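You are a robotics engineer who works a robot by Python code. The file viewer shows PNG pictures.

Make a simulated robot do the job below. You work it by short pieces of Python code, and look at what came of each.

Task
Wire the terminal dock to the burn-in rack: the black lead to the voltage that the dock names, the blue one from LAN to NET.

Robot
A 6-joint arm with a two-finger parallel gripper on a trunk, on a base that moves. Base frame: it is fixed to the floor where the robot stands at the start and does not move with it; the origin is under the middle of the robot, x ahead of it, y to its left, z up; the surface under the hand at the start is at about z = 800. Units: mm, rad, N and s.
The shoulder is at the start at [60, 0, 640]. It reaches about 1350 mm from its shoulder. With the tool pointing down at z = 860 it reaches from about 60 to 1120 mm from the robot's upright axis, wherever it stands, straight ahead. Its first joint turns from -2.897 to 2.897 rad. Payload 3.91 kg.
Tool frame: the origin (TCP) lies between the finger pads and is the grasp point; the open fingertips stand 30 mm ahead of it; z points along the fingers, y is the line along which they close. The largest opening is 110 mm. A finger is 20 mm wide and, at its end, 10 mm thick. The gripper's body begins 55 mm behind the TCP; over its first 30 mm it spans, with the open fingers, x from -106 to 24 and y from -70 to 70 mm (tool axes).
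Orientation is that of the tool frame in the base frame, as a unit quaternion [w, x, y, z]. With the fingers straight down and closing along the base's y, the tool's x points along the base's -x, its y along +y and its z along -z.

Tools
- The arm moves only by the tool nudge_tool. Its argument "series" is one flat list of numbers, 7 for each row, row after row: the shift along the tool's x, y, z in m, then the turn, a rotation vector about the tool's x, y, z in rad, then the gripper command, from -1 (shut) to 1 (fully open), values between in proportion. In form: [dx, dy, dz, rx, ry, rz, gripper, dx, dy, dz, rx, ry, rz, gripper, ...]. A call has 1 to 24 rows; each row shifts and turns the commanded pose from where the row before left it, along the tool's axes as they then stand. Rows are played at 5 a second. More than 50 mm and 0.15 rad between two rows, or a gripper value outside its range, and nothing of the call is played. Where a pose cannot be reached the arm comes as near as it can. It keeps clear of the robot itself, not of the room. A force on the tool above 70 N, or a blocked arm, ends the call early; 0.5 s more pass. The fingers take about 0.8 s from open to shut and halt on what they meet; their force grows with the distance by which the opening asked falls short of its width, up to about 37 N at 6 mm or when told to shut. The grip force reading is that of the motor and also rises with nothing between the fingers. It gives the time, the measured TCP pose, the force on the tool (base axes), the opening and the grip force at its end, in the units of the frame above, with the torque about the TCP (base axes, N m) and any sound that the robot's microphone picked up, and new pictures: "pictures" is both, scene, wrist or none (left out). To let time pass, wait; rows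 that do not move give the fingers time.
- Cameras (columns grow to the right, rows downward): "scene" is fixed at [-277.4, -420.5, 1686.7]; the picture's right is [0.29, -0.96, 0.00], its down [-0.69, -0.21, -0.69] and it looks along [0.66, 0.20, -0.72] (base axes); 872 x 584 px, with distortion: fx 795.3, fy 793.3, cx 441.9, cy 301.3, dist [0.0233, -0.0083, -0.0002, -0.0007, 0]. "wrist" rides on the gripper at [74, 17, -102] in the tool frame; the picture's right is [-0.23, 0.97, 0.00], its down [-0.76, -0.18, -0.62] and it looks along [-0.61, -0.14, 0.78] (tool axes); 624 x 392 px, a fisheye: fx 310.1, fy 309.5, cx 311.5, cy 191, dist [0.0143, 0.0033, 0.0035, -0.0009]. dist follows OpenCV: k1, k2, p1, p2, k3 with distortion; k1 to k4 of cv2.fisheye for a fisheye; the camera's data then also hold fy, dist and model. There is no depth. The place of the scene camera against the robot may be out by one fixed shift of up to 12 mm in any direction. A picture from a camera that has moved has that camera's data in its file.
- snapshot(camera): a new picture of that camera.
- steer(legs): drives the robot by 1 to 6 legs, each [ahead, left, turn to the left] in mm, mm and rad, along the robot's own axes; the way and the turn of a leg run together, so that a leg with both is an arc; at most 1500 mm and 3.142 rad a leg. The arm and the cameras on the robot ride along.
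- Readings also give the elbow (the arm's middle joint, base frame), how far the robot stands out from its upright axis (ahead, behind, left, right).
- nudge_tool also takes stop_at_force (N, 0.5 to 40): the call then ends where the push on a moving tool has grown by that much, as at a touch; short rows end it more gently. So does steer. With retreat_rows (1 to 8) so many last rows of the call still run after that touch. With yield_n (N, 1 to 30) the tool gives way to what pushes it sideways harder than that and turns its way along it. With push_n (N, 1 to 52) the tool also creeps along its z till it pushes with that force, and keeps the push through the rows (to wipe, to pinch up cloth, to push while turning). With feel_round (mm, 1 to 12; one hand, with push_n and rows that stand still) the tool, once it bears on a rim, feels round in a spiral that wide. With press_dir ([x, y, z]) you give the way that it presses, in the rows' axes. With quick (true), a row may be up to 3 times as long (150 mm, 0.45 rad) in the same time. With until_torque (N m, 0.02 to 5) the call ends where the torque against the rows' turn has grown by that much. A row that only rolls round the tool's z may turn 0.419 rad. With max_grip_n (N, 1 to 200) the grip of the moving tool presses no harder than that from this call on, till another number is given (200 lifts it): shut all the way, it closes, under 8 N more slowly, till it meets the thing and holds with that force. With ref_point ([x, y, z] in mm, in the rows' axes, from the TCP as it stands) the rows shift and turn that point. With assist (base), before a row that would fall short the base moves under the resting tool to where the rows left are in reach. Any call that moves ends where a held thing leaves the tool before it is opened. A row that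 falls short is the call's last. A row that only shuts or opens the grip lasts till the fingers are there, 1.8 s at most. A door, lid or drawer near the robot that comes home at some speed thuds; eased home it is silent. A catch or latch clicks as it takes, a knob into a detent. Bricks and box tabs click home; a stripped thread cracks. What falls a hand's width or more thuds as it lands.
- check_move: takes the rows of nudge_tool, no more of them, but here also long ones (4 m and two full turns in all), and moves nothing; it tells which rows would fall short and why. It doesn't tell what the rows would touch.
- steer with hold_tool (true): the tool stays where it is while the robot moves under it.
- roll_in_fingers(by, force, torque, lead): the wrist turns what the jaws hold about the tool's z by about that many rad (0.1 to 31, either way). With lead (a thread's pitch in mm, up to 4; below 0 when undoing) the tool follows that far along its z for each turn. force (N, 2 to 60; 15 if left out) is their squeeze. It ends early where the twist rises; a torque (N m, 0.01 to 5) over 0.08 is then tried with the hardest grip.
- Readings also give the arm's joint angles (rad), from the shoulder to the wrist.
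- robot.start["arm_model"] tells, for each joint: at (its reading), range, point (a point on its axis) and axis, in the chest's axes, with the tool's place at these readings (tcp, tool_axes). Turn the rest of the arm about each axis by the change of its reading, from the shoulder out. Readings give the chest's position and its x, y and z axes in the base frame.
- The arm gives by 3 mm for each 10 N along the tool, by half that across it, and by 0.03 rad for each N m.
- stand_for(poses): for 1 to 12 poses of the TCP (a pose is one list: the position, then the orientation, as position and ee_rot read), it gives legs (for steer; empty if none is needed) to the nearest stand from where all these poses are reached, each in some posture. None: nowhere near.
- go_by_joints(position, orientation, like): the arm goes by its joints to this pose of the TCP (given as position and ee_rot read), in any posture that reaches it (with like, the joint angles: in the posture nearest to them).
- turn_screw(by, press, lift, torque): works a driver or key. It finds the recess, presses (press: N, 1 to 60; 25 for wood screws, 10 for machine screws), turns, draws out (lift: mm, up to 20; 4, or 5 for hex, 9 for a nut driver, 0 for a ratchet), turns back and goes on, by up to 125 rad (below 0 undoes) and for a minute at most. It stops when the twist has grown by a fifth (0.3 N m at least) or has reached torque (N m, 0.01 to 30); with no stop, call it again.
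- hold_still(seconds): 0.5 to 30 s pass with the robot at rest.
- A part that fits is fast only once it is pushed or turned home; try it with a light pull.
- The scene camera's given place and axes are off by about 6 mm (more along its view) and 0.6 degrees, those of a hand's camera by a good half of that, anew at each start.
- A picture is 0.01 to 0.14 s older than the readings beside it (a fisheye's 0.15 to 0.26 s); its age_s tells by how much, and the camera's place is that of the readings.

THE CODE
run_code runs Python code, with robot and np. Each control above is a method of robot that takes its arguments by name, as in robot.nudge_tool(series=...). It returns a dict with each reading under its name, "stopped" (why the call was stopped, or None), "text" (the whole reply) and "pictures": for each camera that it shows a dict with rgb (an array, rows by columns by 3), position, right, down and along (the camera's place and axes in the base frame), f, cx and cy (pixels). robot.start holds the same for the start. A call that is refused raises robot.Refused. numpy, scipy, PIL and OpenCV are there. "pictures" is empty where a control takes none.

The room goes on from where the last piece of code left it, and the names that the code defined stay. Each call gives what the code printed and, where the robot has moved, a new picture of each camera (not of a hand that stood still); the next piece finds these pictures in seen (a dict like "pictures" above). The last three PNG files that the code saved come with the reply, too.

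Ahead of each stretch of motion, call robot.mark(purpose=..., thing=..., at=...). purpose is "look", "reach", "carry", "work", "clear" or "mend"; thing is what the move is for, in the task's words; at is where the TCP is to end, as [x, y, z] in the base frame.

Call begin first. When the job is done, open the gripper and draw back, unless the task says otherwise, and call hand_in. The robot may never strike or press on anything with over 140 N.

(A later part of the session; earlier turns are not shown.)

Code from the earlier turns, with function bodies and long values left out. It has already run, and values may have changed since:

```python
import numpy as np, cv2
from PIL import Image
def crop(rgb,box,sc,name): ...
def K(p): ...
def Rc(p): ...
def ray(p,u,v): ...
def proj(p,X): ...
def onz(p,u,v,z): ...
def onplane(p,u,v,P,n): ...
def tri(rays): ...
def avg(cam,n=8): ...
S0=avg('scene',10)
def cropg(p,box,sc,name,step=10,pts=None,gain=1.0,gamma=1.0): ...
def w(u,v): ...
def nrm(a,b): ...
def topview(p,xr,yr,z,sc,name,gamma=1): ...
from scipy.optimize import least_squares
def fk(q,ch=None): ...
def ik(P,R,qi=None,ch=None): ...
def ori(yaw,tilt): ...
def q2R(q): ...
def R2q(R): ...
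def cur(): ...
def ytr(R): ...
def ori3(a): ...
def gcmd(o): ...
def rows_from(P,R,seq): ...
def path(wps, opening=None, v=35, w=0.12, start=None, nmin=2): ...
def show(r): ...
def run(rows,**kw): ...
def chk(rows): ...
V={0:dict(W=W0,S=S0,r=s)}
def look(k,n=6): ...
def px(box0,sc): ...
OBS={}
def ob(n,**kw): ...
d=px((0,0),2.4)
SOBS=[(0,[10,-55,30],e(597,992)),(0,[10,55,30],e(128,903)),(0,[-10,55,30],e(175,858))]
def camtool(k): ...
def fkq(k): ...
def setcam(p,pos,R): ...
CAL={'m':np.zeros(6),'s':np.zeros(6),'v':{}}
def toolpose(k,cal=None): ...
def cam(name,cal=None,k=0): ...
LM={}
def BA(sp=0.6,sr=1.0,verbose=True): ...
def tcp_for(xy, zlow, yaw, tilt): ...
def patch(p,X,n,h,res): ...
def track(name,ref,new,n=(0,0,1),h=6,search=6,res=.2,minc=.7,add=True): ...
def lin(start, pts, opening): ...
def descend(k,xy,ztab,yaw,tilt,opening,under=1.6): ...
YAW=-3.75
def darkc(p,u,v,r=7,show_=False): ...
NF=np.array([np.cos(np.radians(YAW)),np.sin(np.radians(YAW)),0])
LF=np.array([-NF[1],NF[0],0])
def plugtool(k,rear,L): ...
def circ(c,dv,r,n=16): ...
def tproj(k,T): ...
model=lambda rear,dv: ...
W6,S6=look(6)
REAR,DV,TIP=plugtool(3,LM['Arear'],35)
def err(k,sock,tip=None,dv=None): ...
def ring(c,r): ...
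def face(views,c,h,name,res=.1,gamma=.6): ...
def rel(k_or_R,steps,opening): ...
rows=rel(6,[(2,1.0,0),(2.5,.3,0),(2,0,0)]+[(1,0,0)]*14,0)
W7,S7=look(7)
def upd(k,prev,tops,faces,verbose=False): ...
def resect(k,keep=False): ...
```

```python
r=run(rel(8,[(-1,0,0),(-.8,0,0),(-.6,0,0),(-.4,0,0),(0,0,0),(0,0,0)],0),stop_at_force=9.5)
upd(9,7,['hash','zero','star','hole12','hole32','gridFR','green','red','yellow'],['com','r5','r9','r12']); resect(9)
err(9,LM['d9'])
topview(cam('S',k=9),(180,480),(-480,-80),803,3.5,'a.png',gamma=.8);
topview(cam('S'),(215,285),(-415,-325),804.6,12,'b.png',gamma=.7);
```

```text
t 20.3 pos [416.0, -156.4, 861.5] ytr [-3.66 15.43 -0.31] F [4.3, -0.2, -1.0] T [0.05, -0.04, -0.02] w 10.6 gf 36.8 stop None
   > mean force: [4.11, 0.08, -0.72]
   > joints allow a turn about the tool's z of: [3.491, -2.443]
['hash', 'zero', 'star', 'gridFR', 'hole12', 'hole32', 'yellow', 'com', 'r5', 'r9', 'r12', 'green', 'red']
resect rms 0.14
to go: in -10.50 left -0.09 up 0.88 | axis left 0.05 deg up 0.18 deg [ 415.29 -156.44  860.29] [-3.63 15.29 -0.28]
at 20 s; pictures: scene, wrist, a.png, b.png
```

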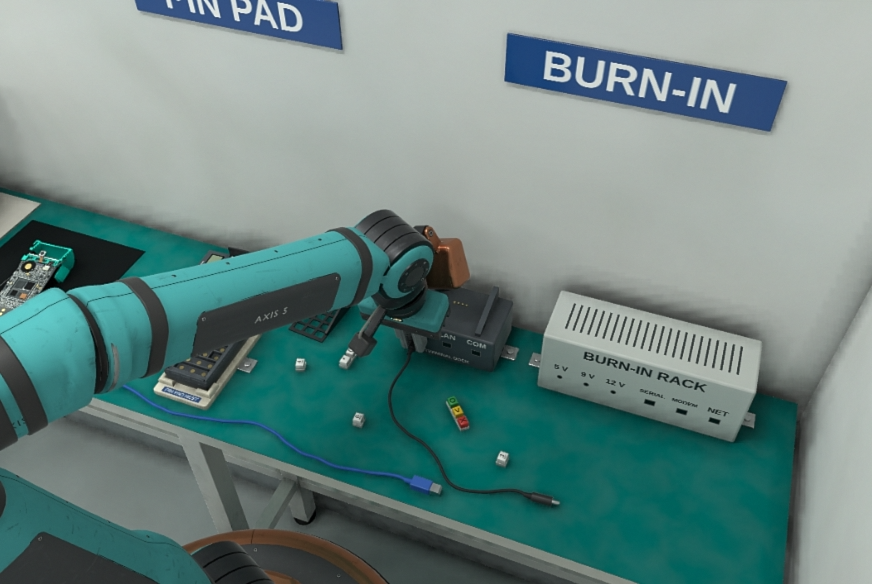

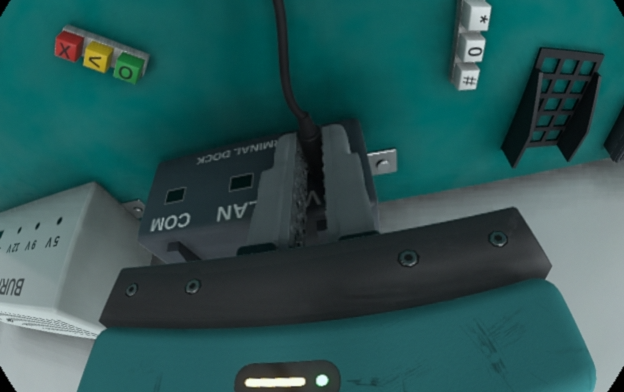

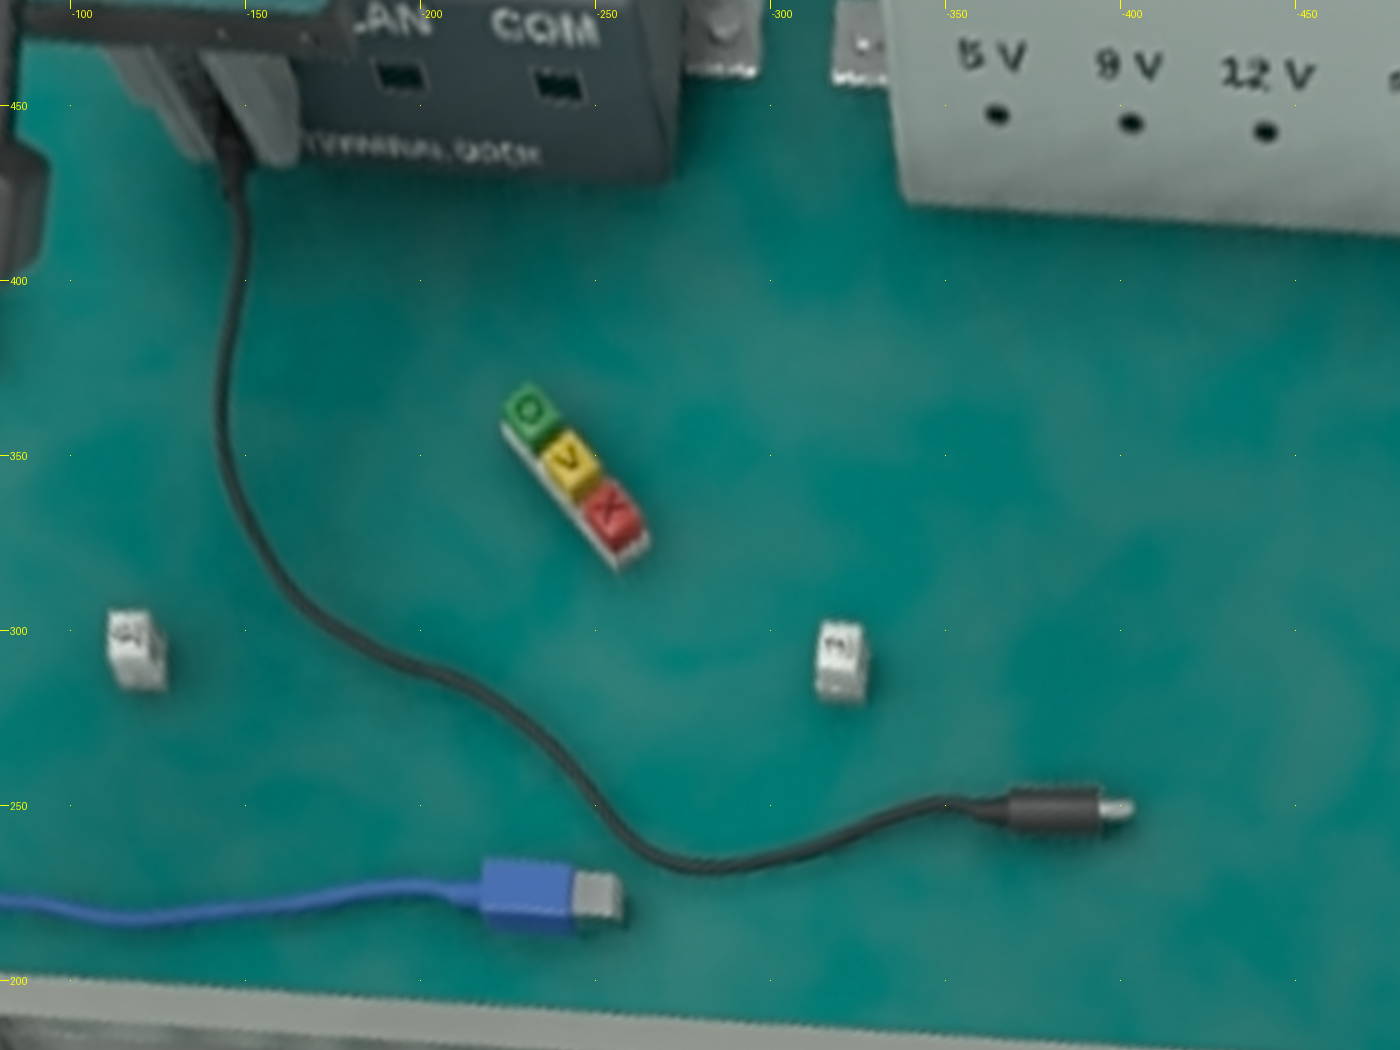

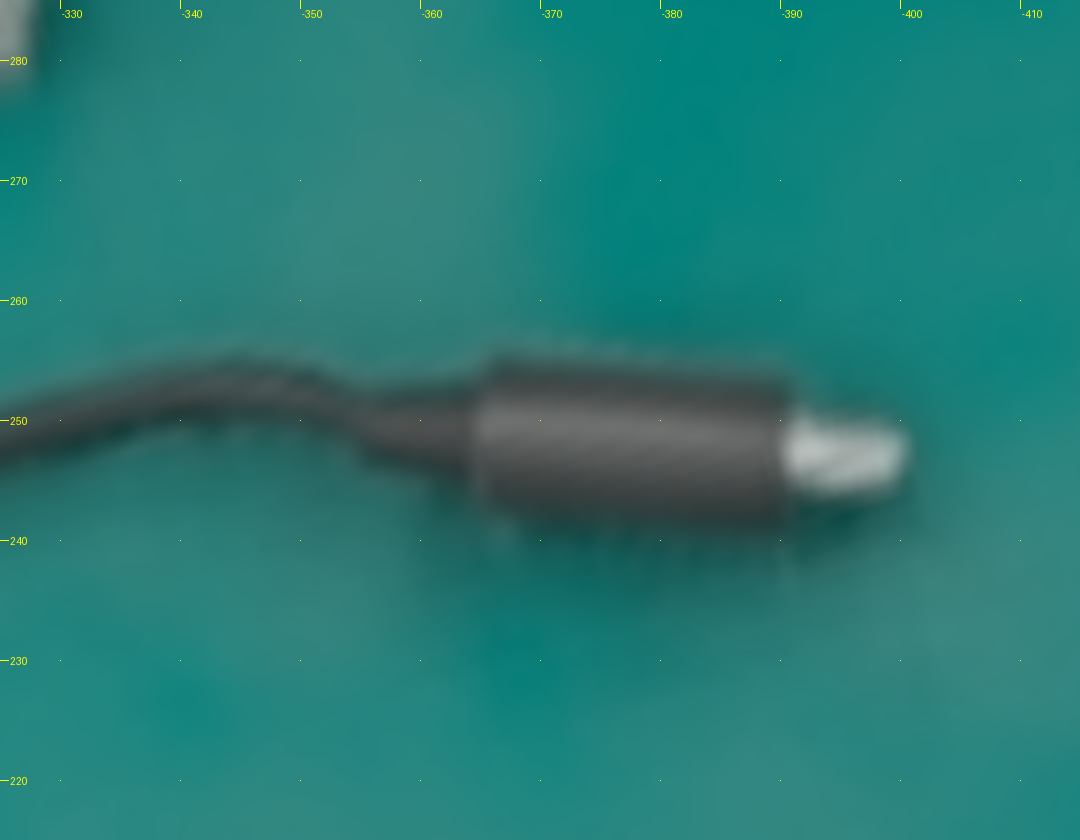

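```python
P,R=toolpose(9)
robot.mark(purpose='clear',thing="black plug in the dock",at=[405,-157,900])
rows0=[[0,0,0,0,0,0,gcmd(24)]]
r=run(rows0)
T=tcp_for((247.5,-379.5),799.3+24,-90,15)
rows=path([[411,-156.3,888,YAW,15],[375,-200,935,-22,15],[285,-330,925,-72,15],list(T)+[-90,15]],opening=24,start=(P-1*NF,R),v=32,w=.125)
chk(rows)
robot.mark(purpose='reach',thing="black lead, plug for the rack",at=[247,-372,831])
r=run(rows)
W10,S10=look(10)
cropg(W10,(0,0,624,280),2.4,'a.png',step=20,pts=proj(cam('W10'),[LM[n] for n in ['r5','r9','r12','ser','mod','net','k3']]),gamma=.8)
cropg(W10,(230,40,400,220),7,'b.png',gamma=.7)
cropg(S10,(380,300,600,540),5,'c.png',gamma=.7)
```

```text
t 21.8 pos [415.9, -156.9, 861.5] ytr [-3.66 15.43 -0.31] F [-0.1, -1.1, -0.1] T [0.0, 0.07, 0.02] w 24.8 gf 0.0 stop None
   > mean force: [0.35, 0.43, 0.09]
   > joints allow a turn about the tool's z of: [3.491, -2.443]
16 every row is in reach
t 26.3 pos [244.9, -371.8, 854.6] ytr [-89.79  14.79  -0.35] F [-0.6, 0.1, -0.1] T [-0.04, -0.01, -0.02] w 24.8 gf 0.1 stop None
   > joints allow a turn about the tool's z of: [2.269, -3.491]
at 26 s; pictures: scene, wrist, a.png, b.png, c.png
```

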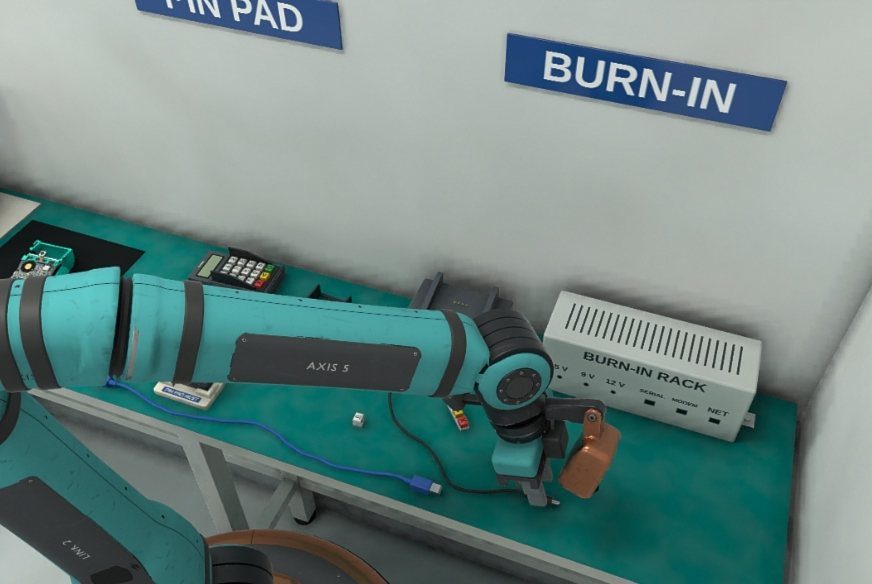

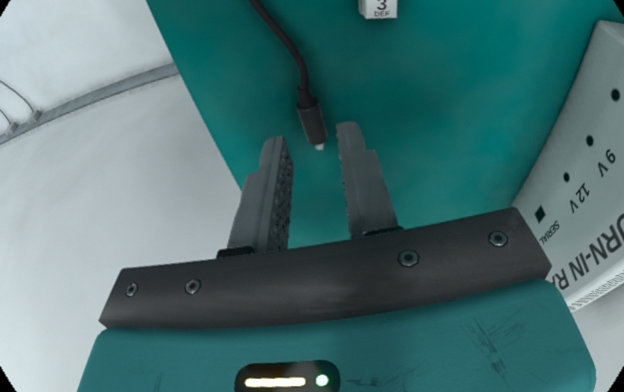

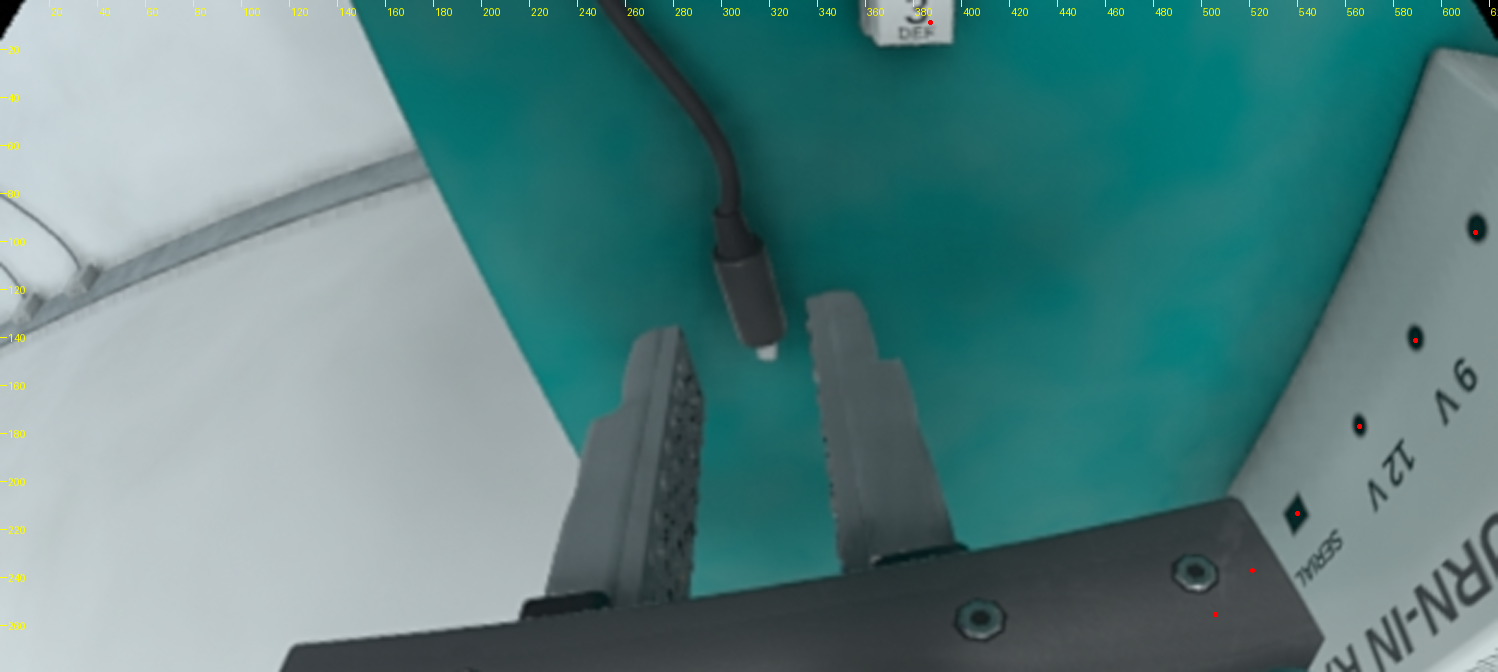

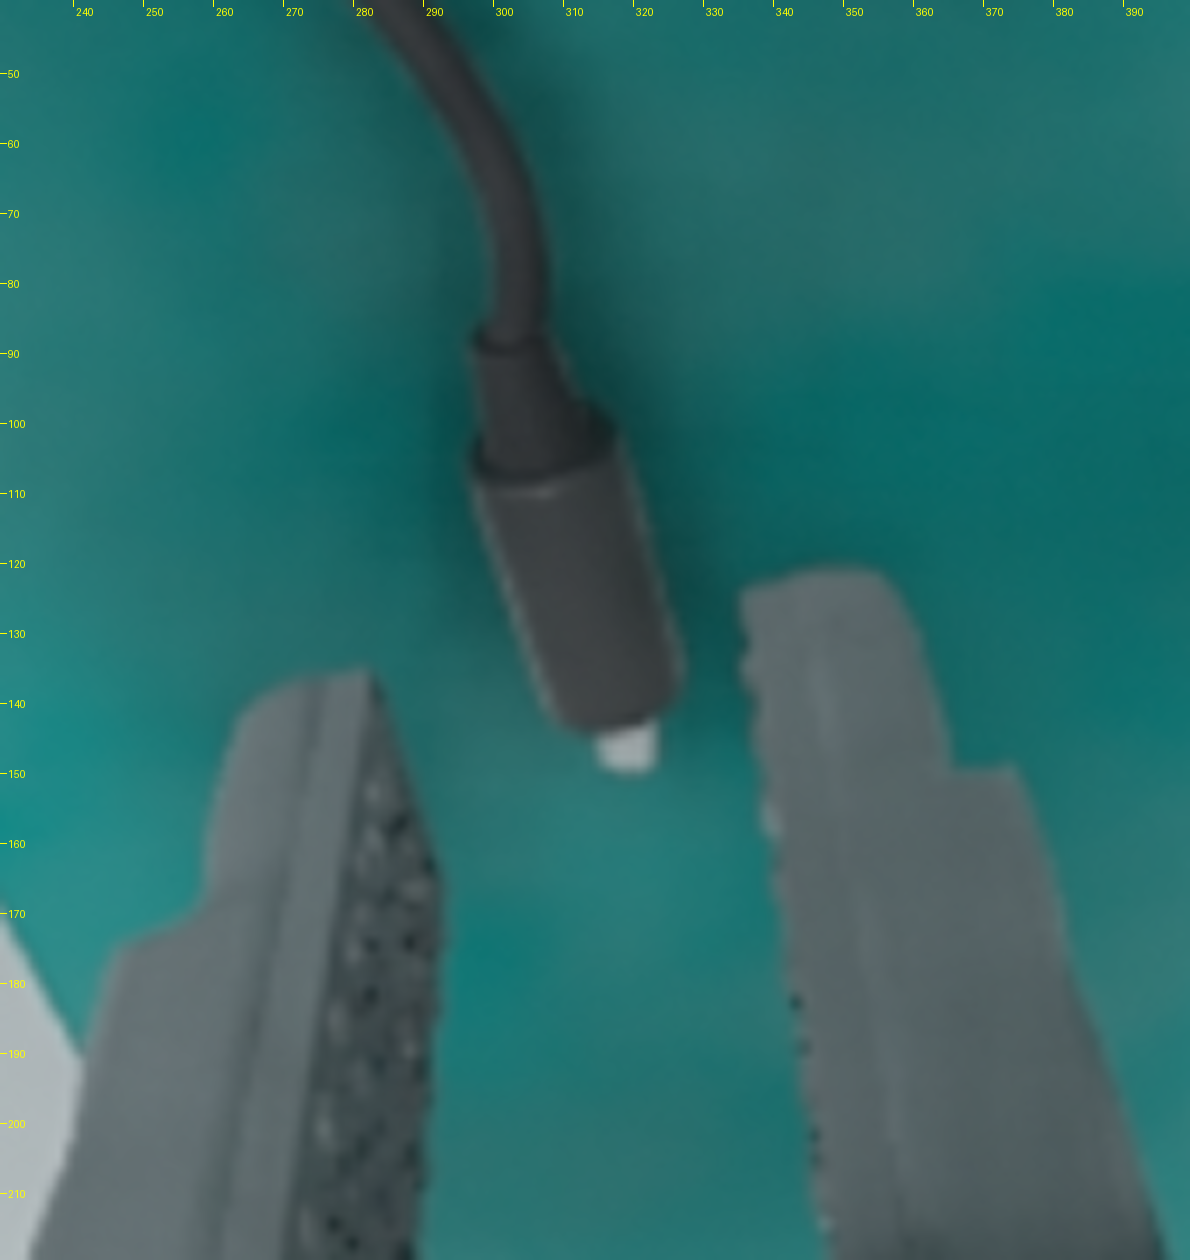

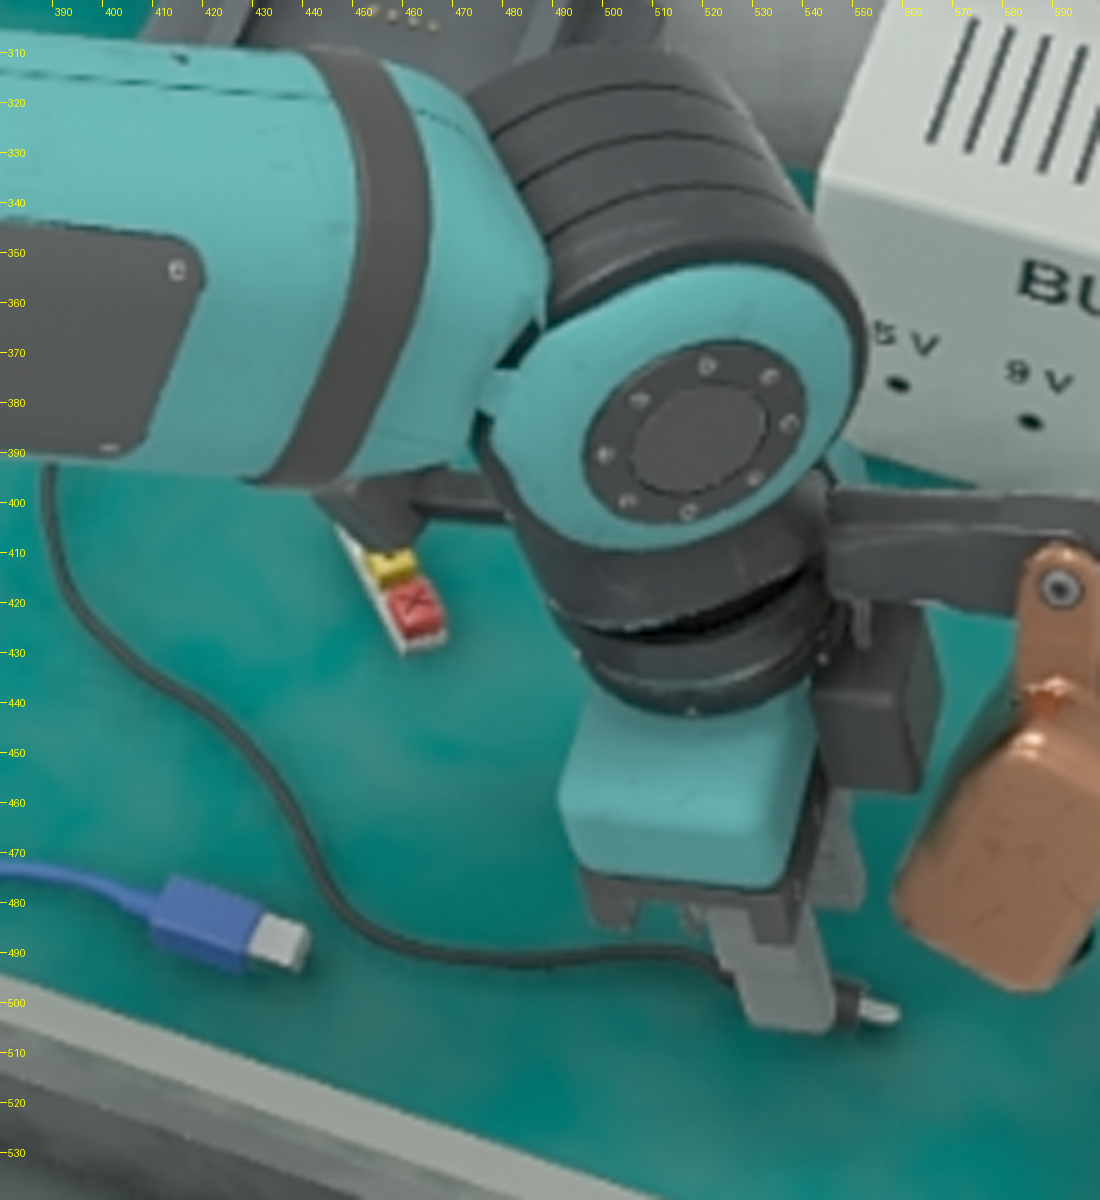

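```python
for n,(X,Y),rr in [('r5',(1477,227),10),('r9',(1415,337),8),('r12',(1359,425),8),('ser',(1295,513),11)]:
    c_,ar=darkc(W10,*d(X,Y),r=rr); OBS[n]['W10']=c_
g=px((230,40),7); e=px((380,300),5)
cropg(V[9]['S'],(515,480,570,520),16,'c.png',gamma=.7)
SOBS+=[(10,[-10,-22.4,30],e(832,1033)),(10,[10,-22.4,30],e(752,1028))][:0]
ob('Btip',W10=g(627,752),S=e(899,1014))
BA(sp=.9,verbose=False); print(CAL['m'],CAL['v'][10],LM['Btip'],toolpose(10)[0],ytr(toolpose(10)[1]))
for n in ['com','r5','r9','r12','ser','mod','net']: print(n,LM[n],LM[n]@NF,LM[n]@LF)
topview(cam('W10'),(215,285),(-425,-335),804.7,12,'b.png',gamma=.7);
P,R=toolpose(10)
pts=[]
for yy in (-35,):
    for xx,zz in [(-106,-55),(-106,-85),(-106,-115),(-106,-145),(-75,-55),(-45,-55)]: pts.append(P+R@[xx,yy,zz])
cropg(S10,(470,370,650,530),6,'a.png',gamma=.8,pts=proj(cam('S'),pts))
for uv,yy in [((559,482),-40),((586,498),-40),((620,434),40),((591,416),-10),((607,403),10),((600,485),0)]:
    X=onplane(cam('S'),*uv,P+R@[0,yy,0],R[:,1]); print(uv,R.T@(X-P))
for uv in [(395,294),(790,402),(525,329)]: print(onz(cam('S'),*uv,799.3)@NF,onz(cam('S'),*uv,799.3)@LF)
```

```text
[ 2.47 -0.14 -1.59  1.43  0.94  3.23] [ 1.38 -1.66 -0.54 -0.03  0.28  0.06] [ 246.38 -401.78  805.13] [ 246.91 -372.43  854.71] [-89.9   14.63  -0.2 ]
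com [ 428.18 -245.37  835.3 ] 443.3151748602989 -216.83601575171465
r5 [ 420.11 -366.04  835.07] 443.15157411624966 -337.7749811563489
r9 [ 417.58 -402.8   835.04] 443.0352414424277 -374.62917058268704
r12 [ 415.18 -439.75  834.87] 443.0554743707271 -411.65614673170774
ser [ 412.01 -488.63  834.83] 443.09003659218723 -460.63972114068685
mod [ 409.29 -530.58  834.67] 443.11543368349345 -502.6729814545872
net [ 406.81 -572.72  834.22] 443.3922512323551 -544.8882486028637
(559, 482) [-39.62 -40.   -50.25]
(586, 498) [-66.5 -40.  -24.7]
(620, 434) [-94.85  40.   -41.4 ]
(591, 416) [ -80.35  -10.   -133.61]
(607, 403) [ -93.97   10.   -132.46]
(600, 485) [-72.44   0.     6.85]
543.0256282003685 -50.558321936694625
540.8532927162482 -643.8699127879343
543.3018067371671 -262.68855527599897
at 26 s; pictures: c.png, b.png, a.png
```

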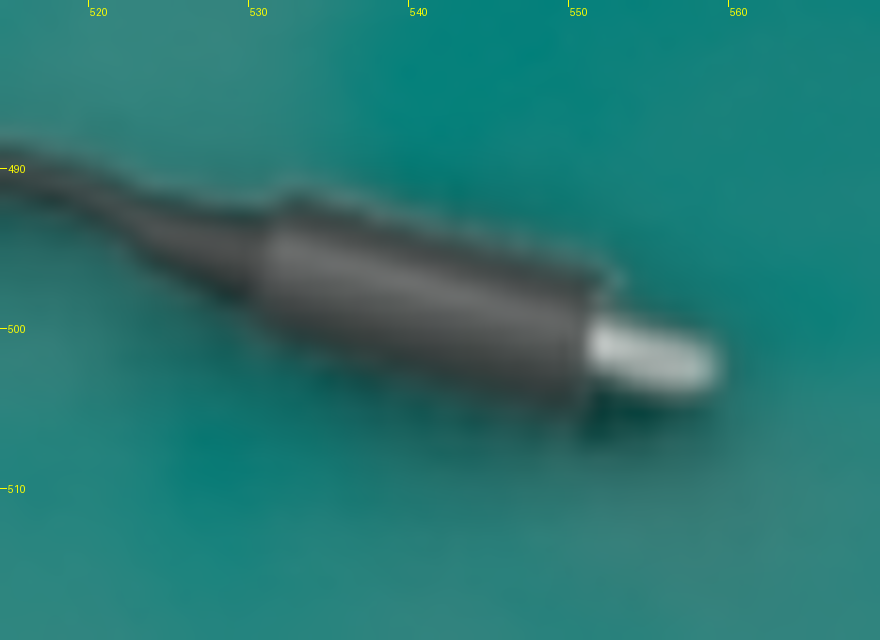

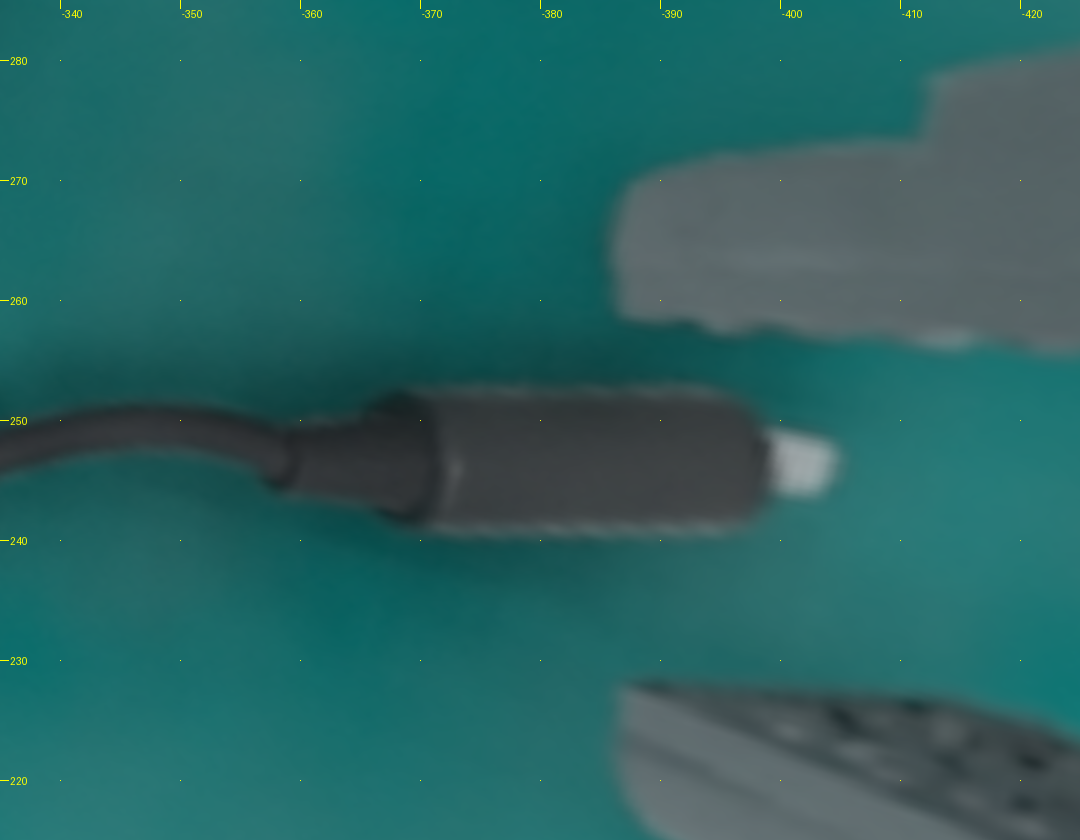

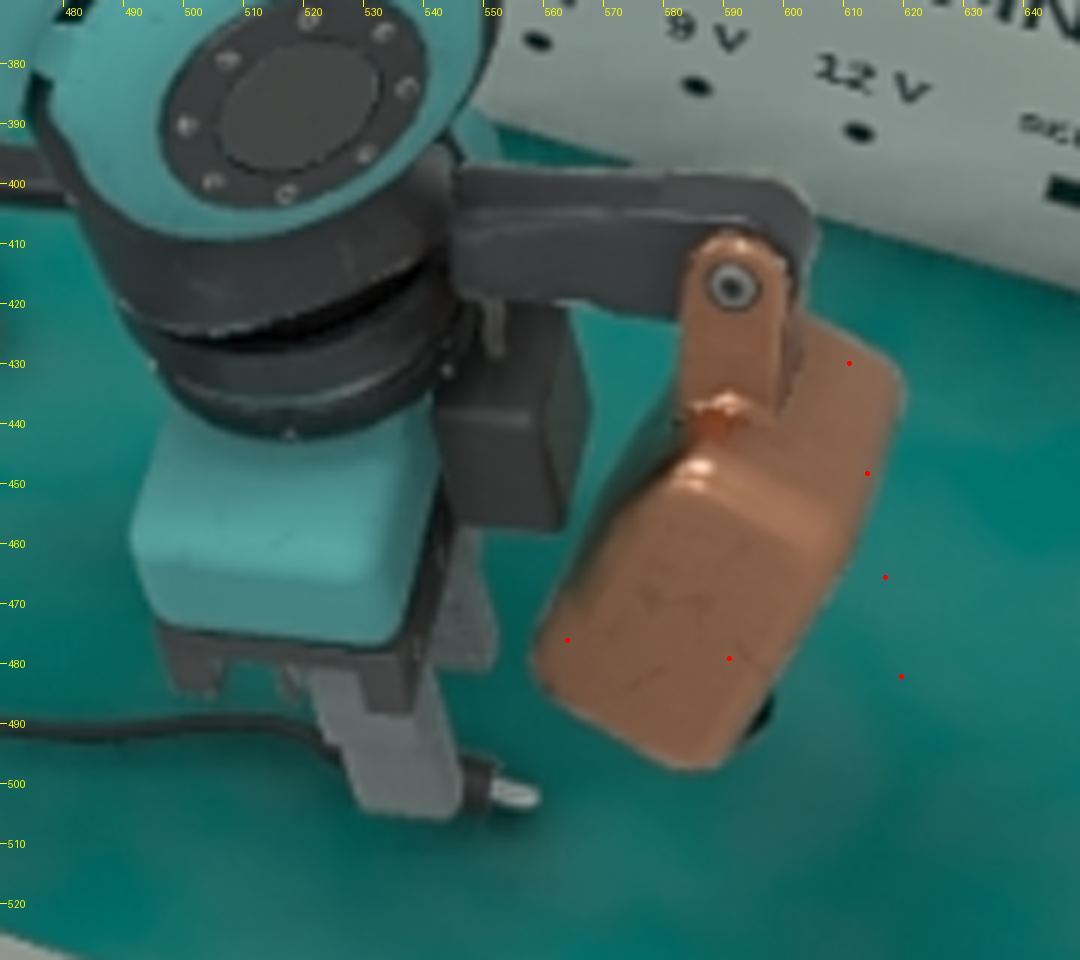

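```python
def toolcamS(k):
    P,R=toolpose(k); c_=cam('S',k=k); return setcam(c_,R.T@(c_['position']-P),R.T@Rc(c_))
j=px((470,370),6)
C10=toolcamS(10)
feat={'bottom':j(700,770),'left':j(535,665),'right':j(840,545),'top':j(700,462),'pivot':j(731,287)}
for n,uv in feat.items():
    print(n,[onplane(C10,*uv,[0,yy,0],np.array([0,1.,0])).round(0).tolist() for yy in(-10,-20,-30,-40,-50,-60,-70)])
pts=[onplane(C10,*uv,[0,yy,0],np.array([0,1.,0])) for n,uv in feat.items() if n in('bottom','right','pivot') for yy in (-20,-30,-40,-50,-60,-70)]
cropg(S0,(130,0,280,130),7,'a.png',gamma=.8,pts=proj(toolcamS(0),pts))
cropg(S6,(370,215,510,345),7,'b.png',gamma=.8,pts=proj(toolcamS(6),pts))
```

```text
bottom [[-56.0, -10.0, 22.0], [-60.0, -20.0, 6.0], [-63.0, -30.0, -9.0], [-67.0, -40.0, -25.0], [-70.0, -50.0, -41.0], [-74.0, -60.0, -56.0], [-78.0, -70.0, -72.0]]
left [[-27.0, -10.0, -8.0], [-31.0, -20.0, -23.0], [-36.0, -30.0, -38.0], [-40.0, -40.0, -53.0], [-44.0, -50.0, -68.0], [-48.0, -60.0, -83.0], [-52.0, -70.0, -99.0]]
right [[-92.0, -10.0, -58.0], [-95.0, -20.0, -72.0], [-98.0, -30.0, -86.0], [-100.0, -40.0, -100.0], [-103.0, -50.0, -114.0], [-106.0, -60.0, -128.0], [-109.0, -70.0, -143.0]]
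top [[-69.0, -10.0, -80.0], [-72.0, -20.0, -93.0], [-75.0, -30.0, -107.0], [-79.0, -40.0, -121.0], [-82.0, -50.0, -134.0], [-85.0, -60.0, -148.0], [-89.0, -70.0, -162.0]]
pivot [[-80.0, -10.0, -131.0], [-84.0, -20.0, -144.0], [-87.0, -30.0, -157.0], [-90.0, -40.0, -169.0], [-93.0, -50.0, -182.0], [-96.0, -60.0, -195.0], [-99.0, -70.0, -207.0]]
at 26 s; pictures: a.png, b.png
```

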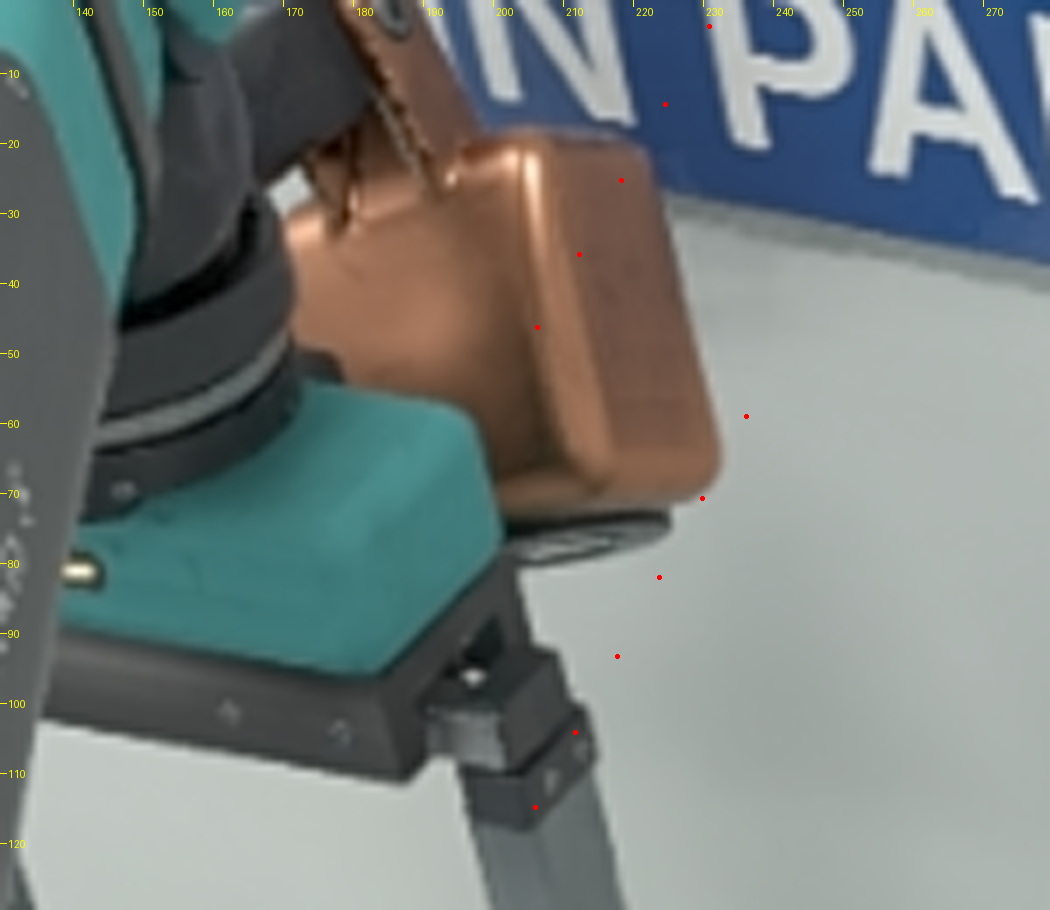

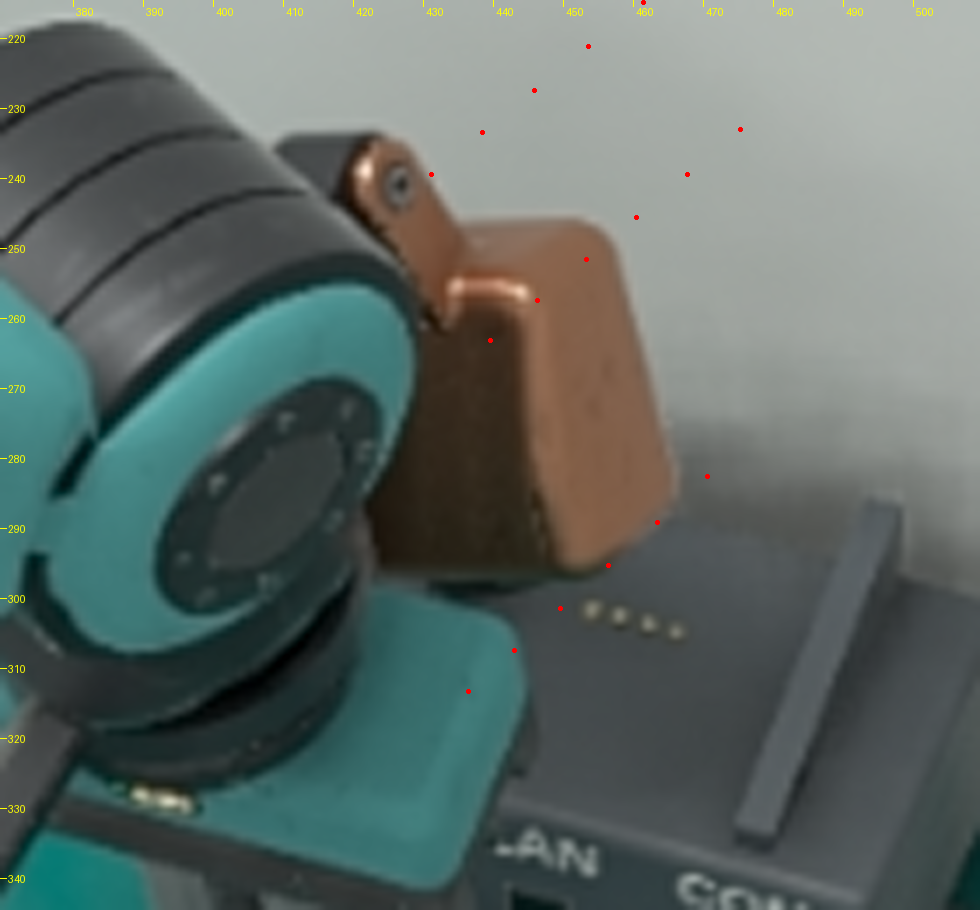

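```python
rows=descend(10,(246.8,-380.3),799.5,-89.7,15,24)
chk(rows)
r=run(rows,stop_at_force=2.5)
upd(11,10,[],['r5','r9','r12']); resect(11,keep=True)
P,R=toolpose(11); print(P,ytr(R),'low corner',P+R@[10,0,30])
REAR,DV,TIP=plugtool(3,LM['Arear'],35); print(REAR)
cropg(V[11]['W'],(270,100,365,195),10,'a.png',gamma=.7,pts=tproj(11,model(REAR,DV)))
```

```text
10 every row is in reach
t 28.7 pos [244.7, -370.2, 831.0] ytr [-90.04  15.11   0.33] F [0.1, -0.1, 2.8] T [-0.03, 0.03, 0.0] w 24.6 gf 0.1 stop None
   > joints allow a turn about the tool's z of: [2.269, -3.491]
['r9', 'r12']
resect rms 0.17
[ 245.73 -371.24  831.23] [-90.09  15.02   0.33] low corner [ 245.91 -369.35  799.66]
[11.49  0.   24.4 ]
at 29 s; pictures: scene, wrist, a.png
```

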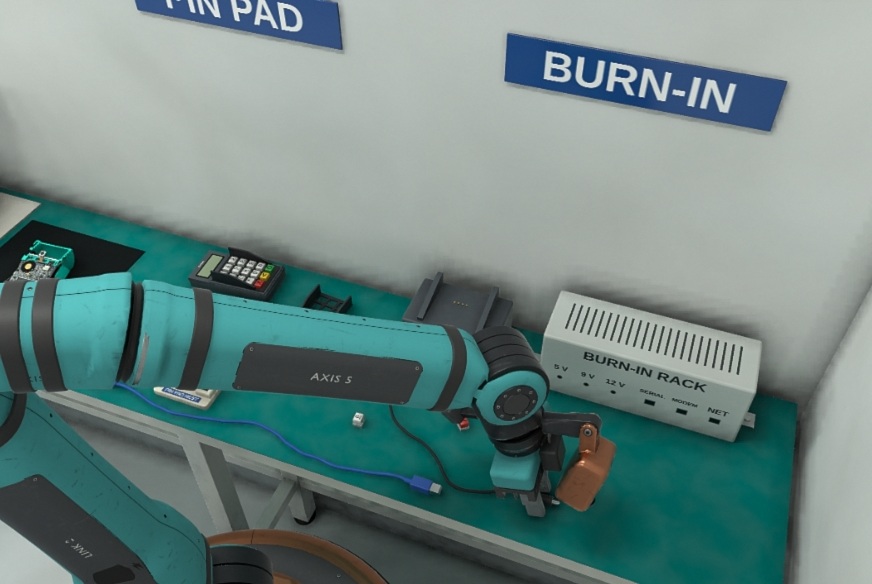

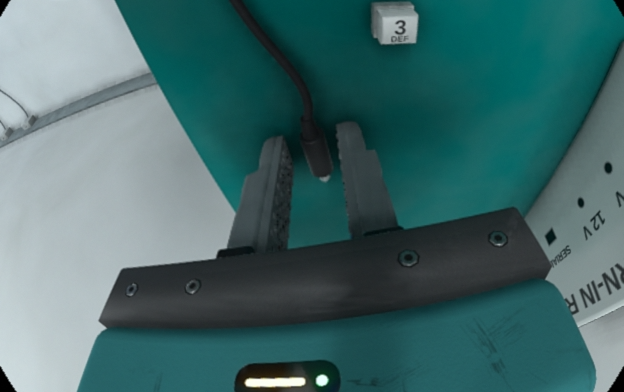

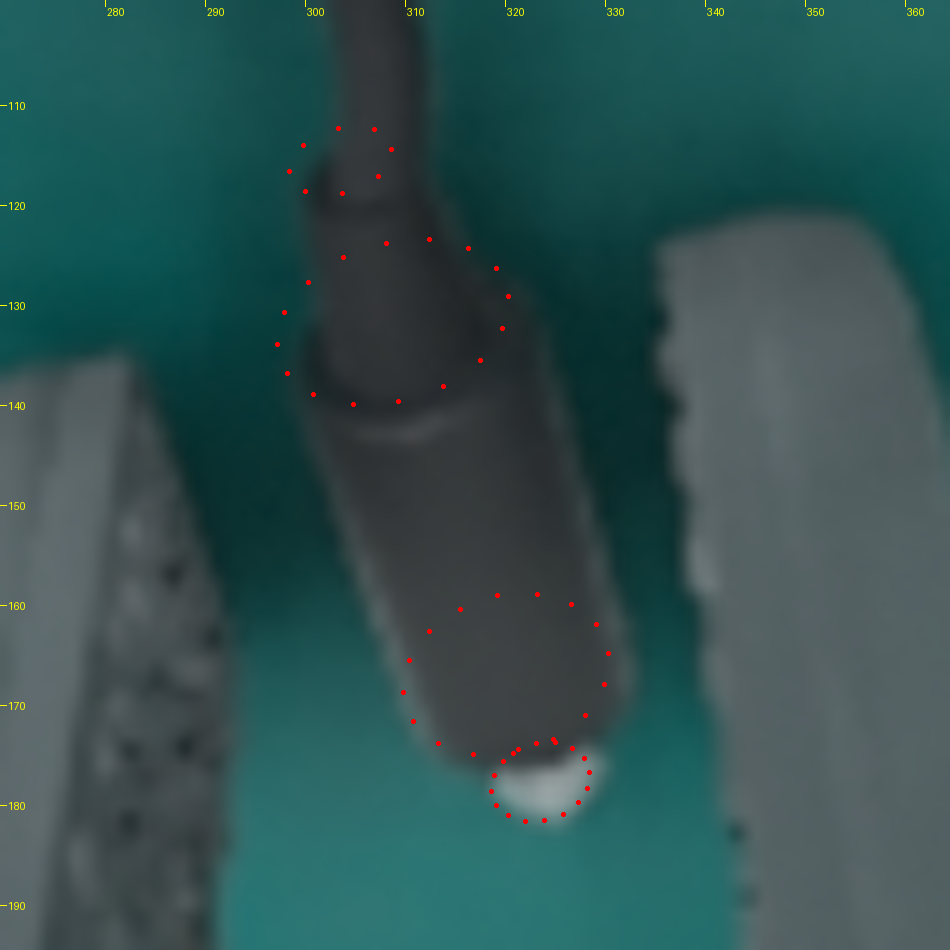

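```python
P,R=toolpose(11)
r=run([list(R.T@np.array([.4,0,.6])/1000)+[0,0,0,-1],[0,0,0,0,0,0,-1]])
look(12,4)
assert 9<r['width']<12
robot.mark(purpose='carry',thing="black lead's plug to the rack's 9 V socket",at=[388,-401,860])
rows=path([[248,-371,890,-87,15],[285,-383,955,-55,15],[328,-396,938,-14,15],[348,-398.5,898,YAW,15]],start=(P+[.4,0,0],R),v=24,w=.11)
chk(rows); r=run(rows)
W13,S13=look(13)
cropg(W13,(0,0,624,280),2.4,'a.png',step=20,pts=proj(cam('W13'),[LM[n] for n in ['com','lan','r5','r9','r12','ser','mod','net','green','red']]),gamma=.8)
cropg(S13,(340,280,640,540),4,'b.png',gamma=.8,step=20)
cropg(W13,(270,100,365,195),10,'c.png',gamma=.6,pts=tproj(13,model(REAR,DV)))
```

```text
t 29.5 pos [245.5, -369.8, 832.3] ytr [-90.01  15.03   0.08] F [-1.9, 0.1, 3.3] T [0.02, 0.07, 0.03] w 10.3 gf 37.4 stop None
   > joints allow a turn about the tool's z of: [2.269, -3.491]
18 every row is in reach
t 33.7 pos [347.7, -398.6, 895.6] ytr [-3.84 15.17  0.16] F [0.0, 0.3, -0.1] T [0.01, -0.01, -0.01] w 10.3 gf 36.7 stop None
   > joints allow a turn about the tool's z of: [4.014, -1.92]
at 34 s; pictures: scene, wrist, a.png, b.png, c.png
```

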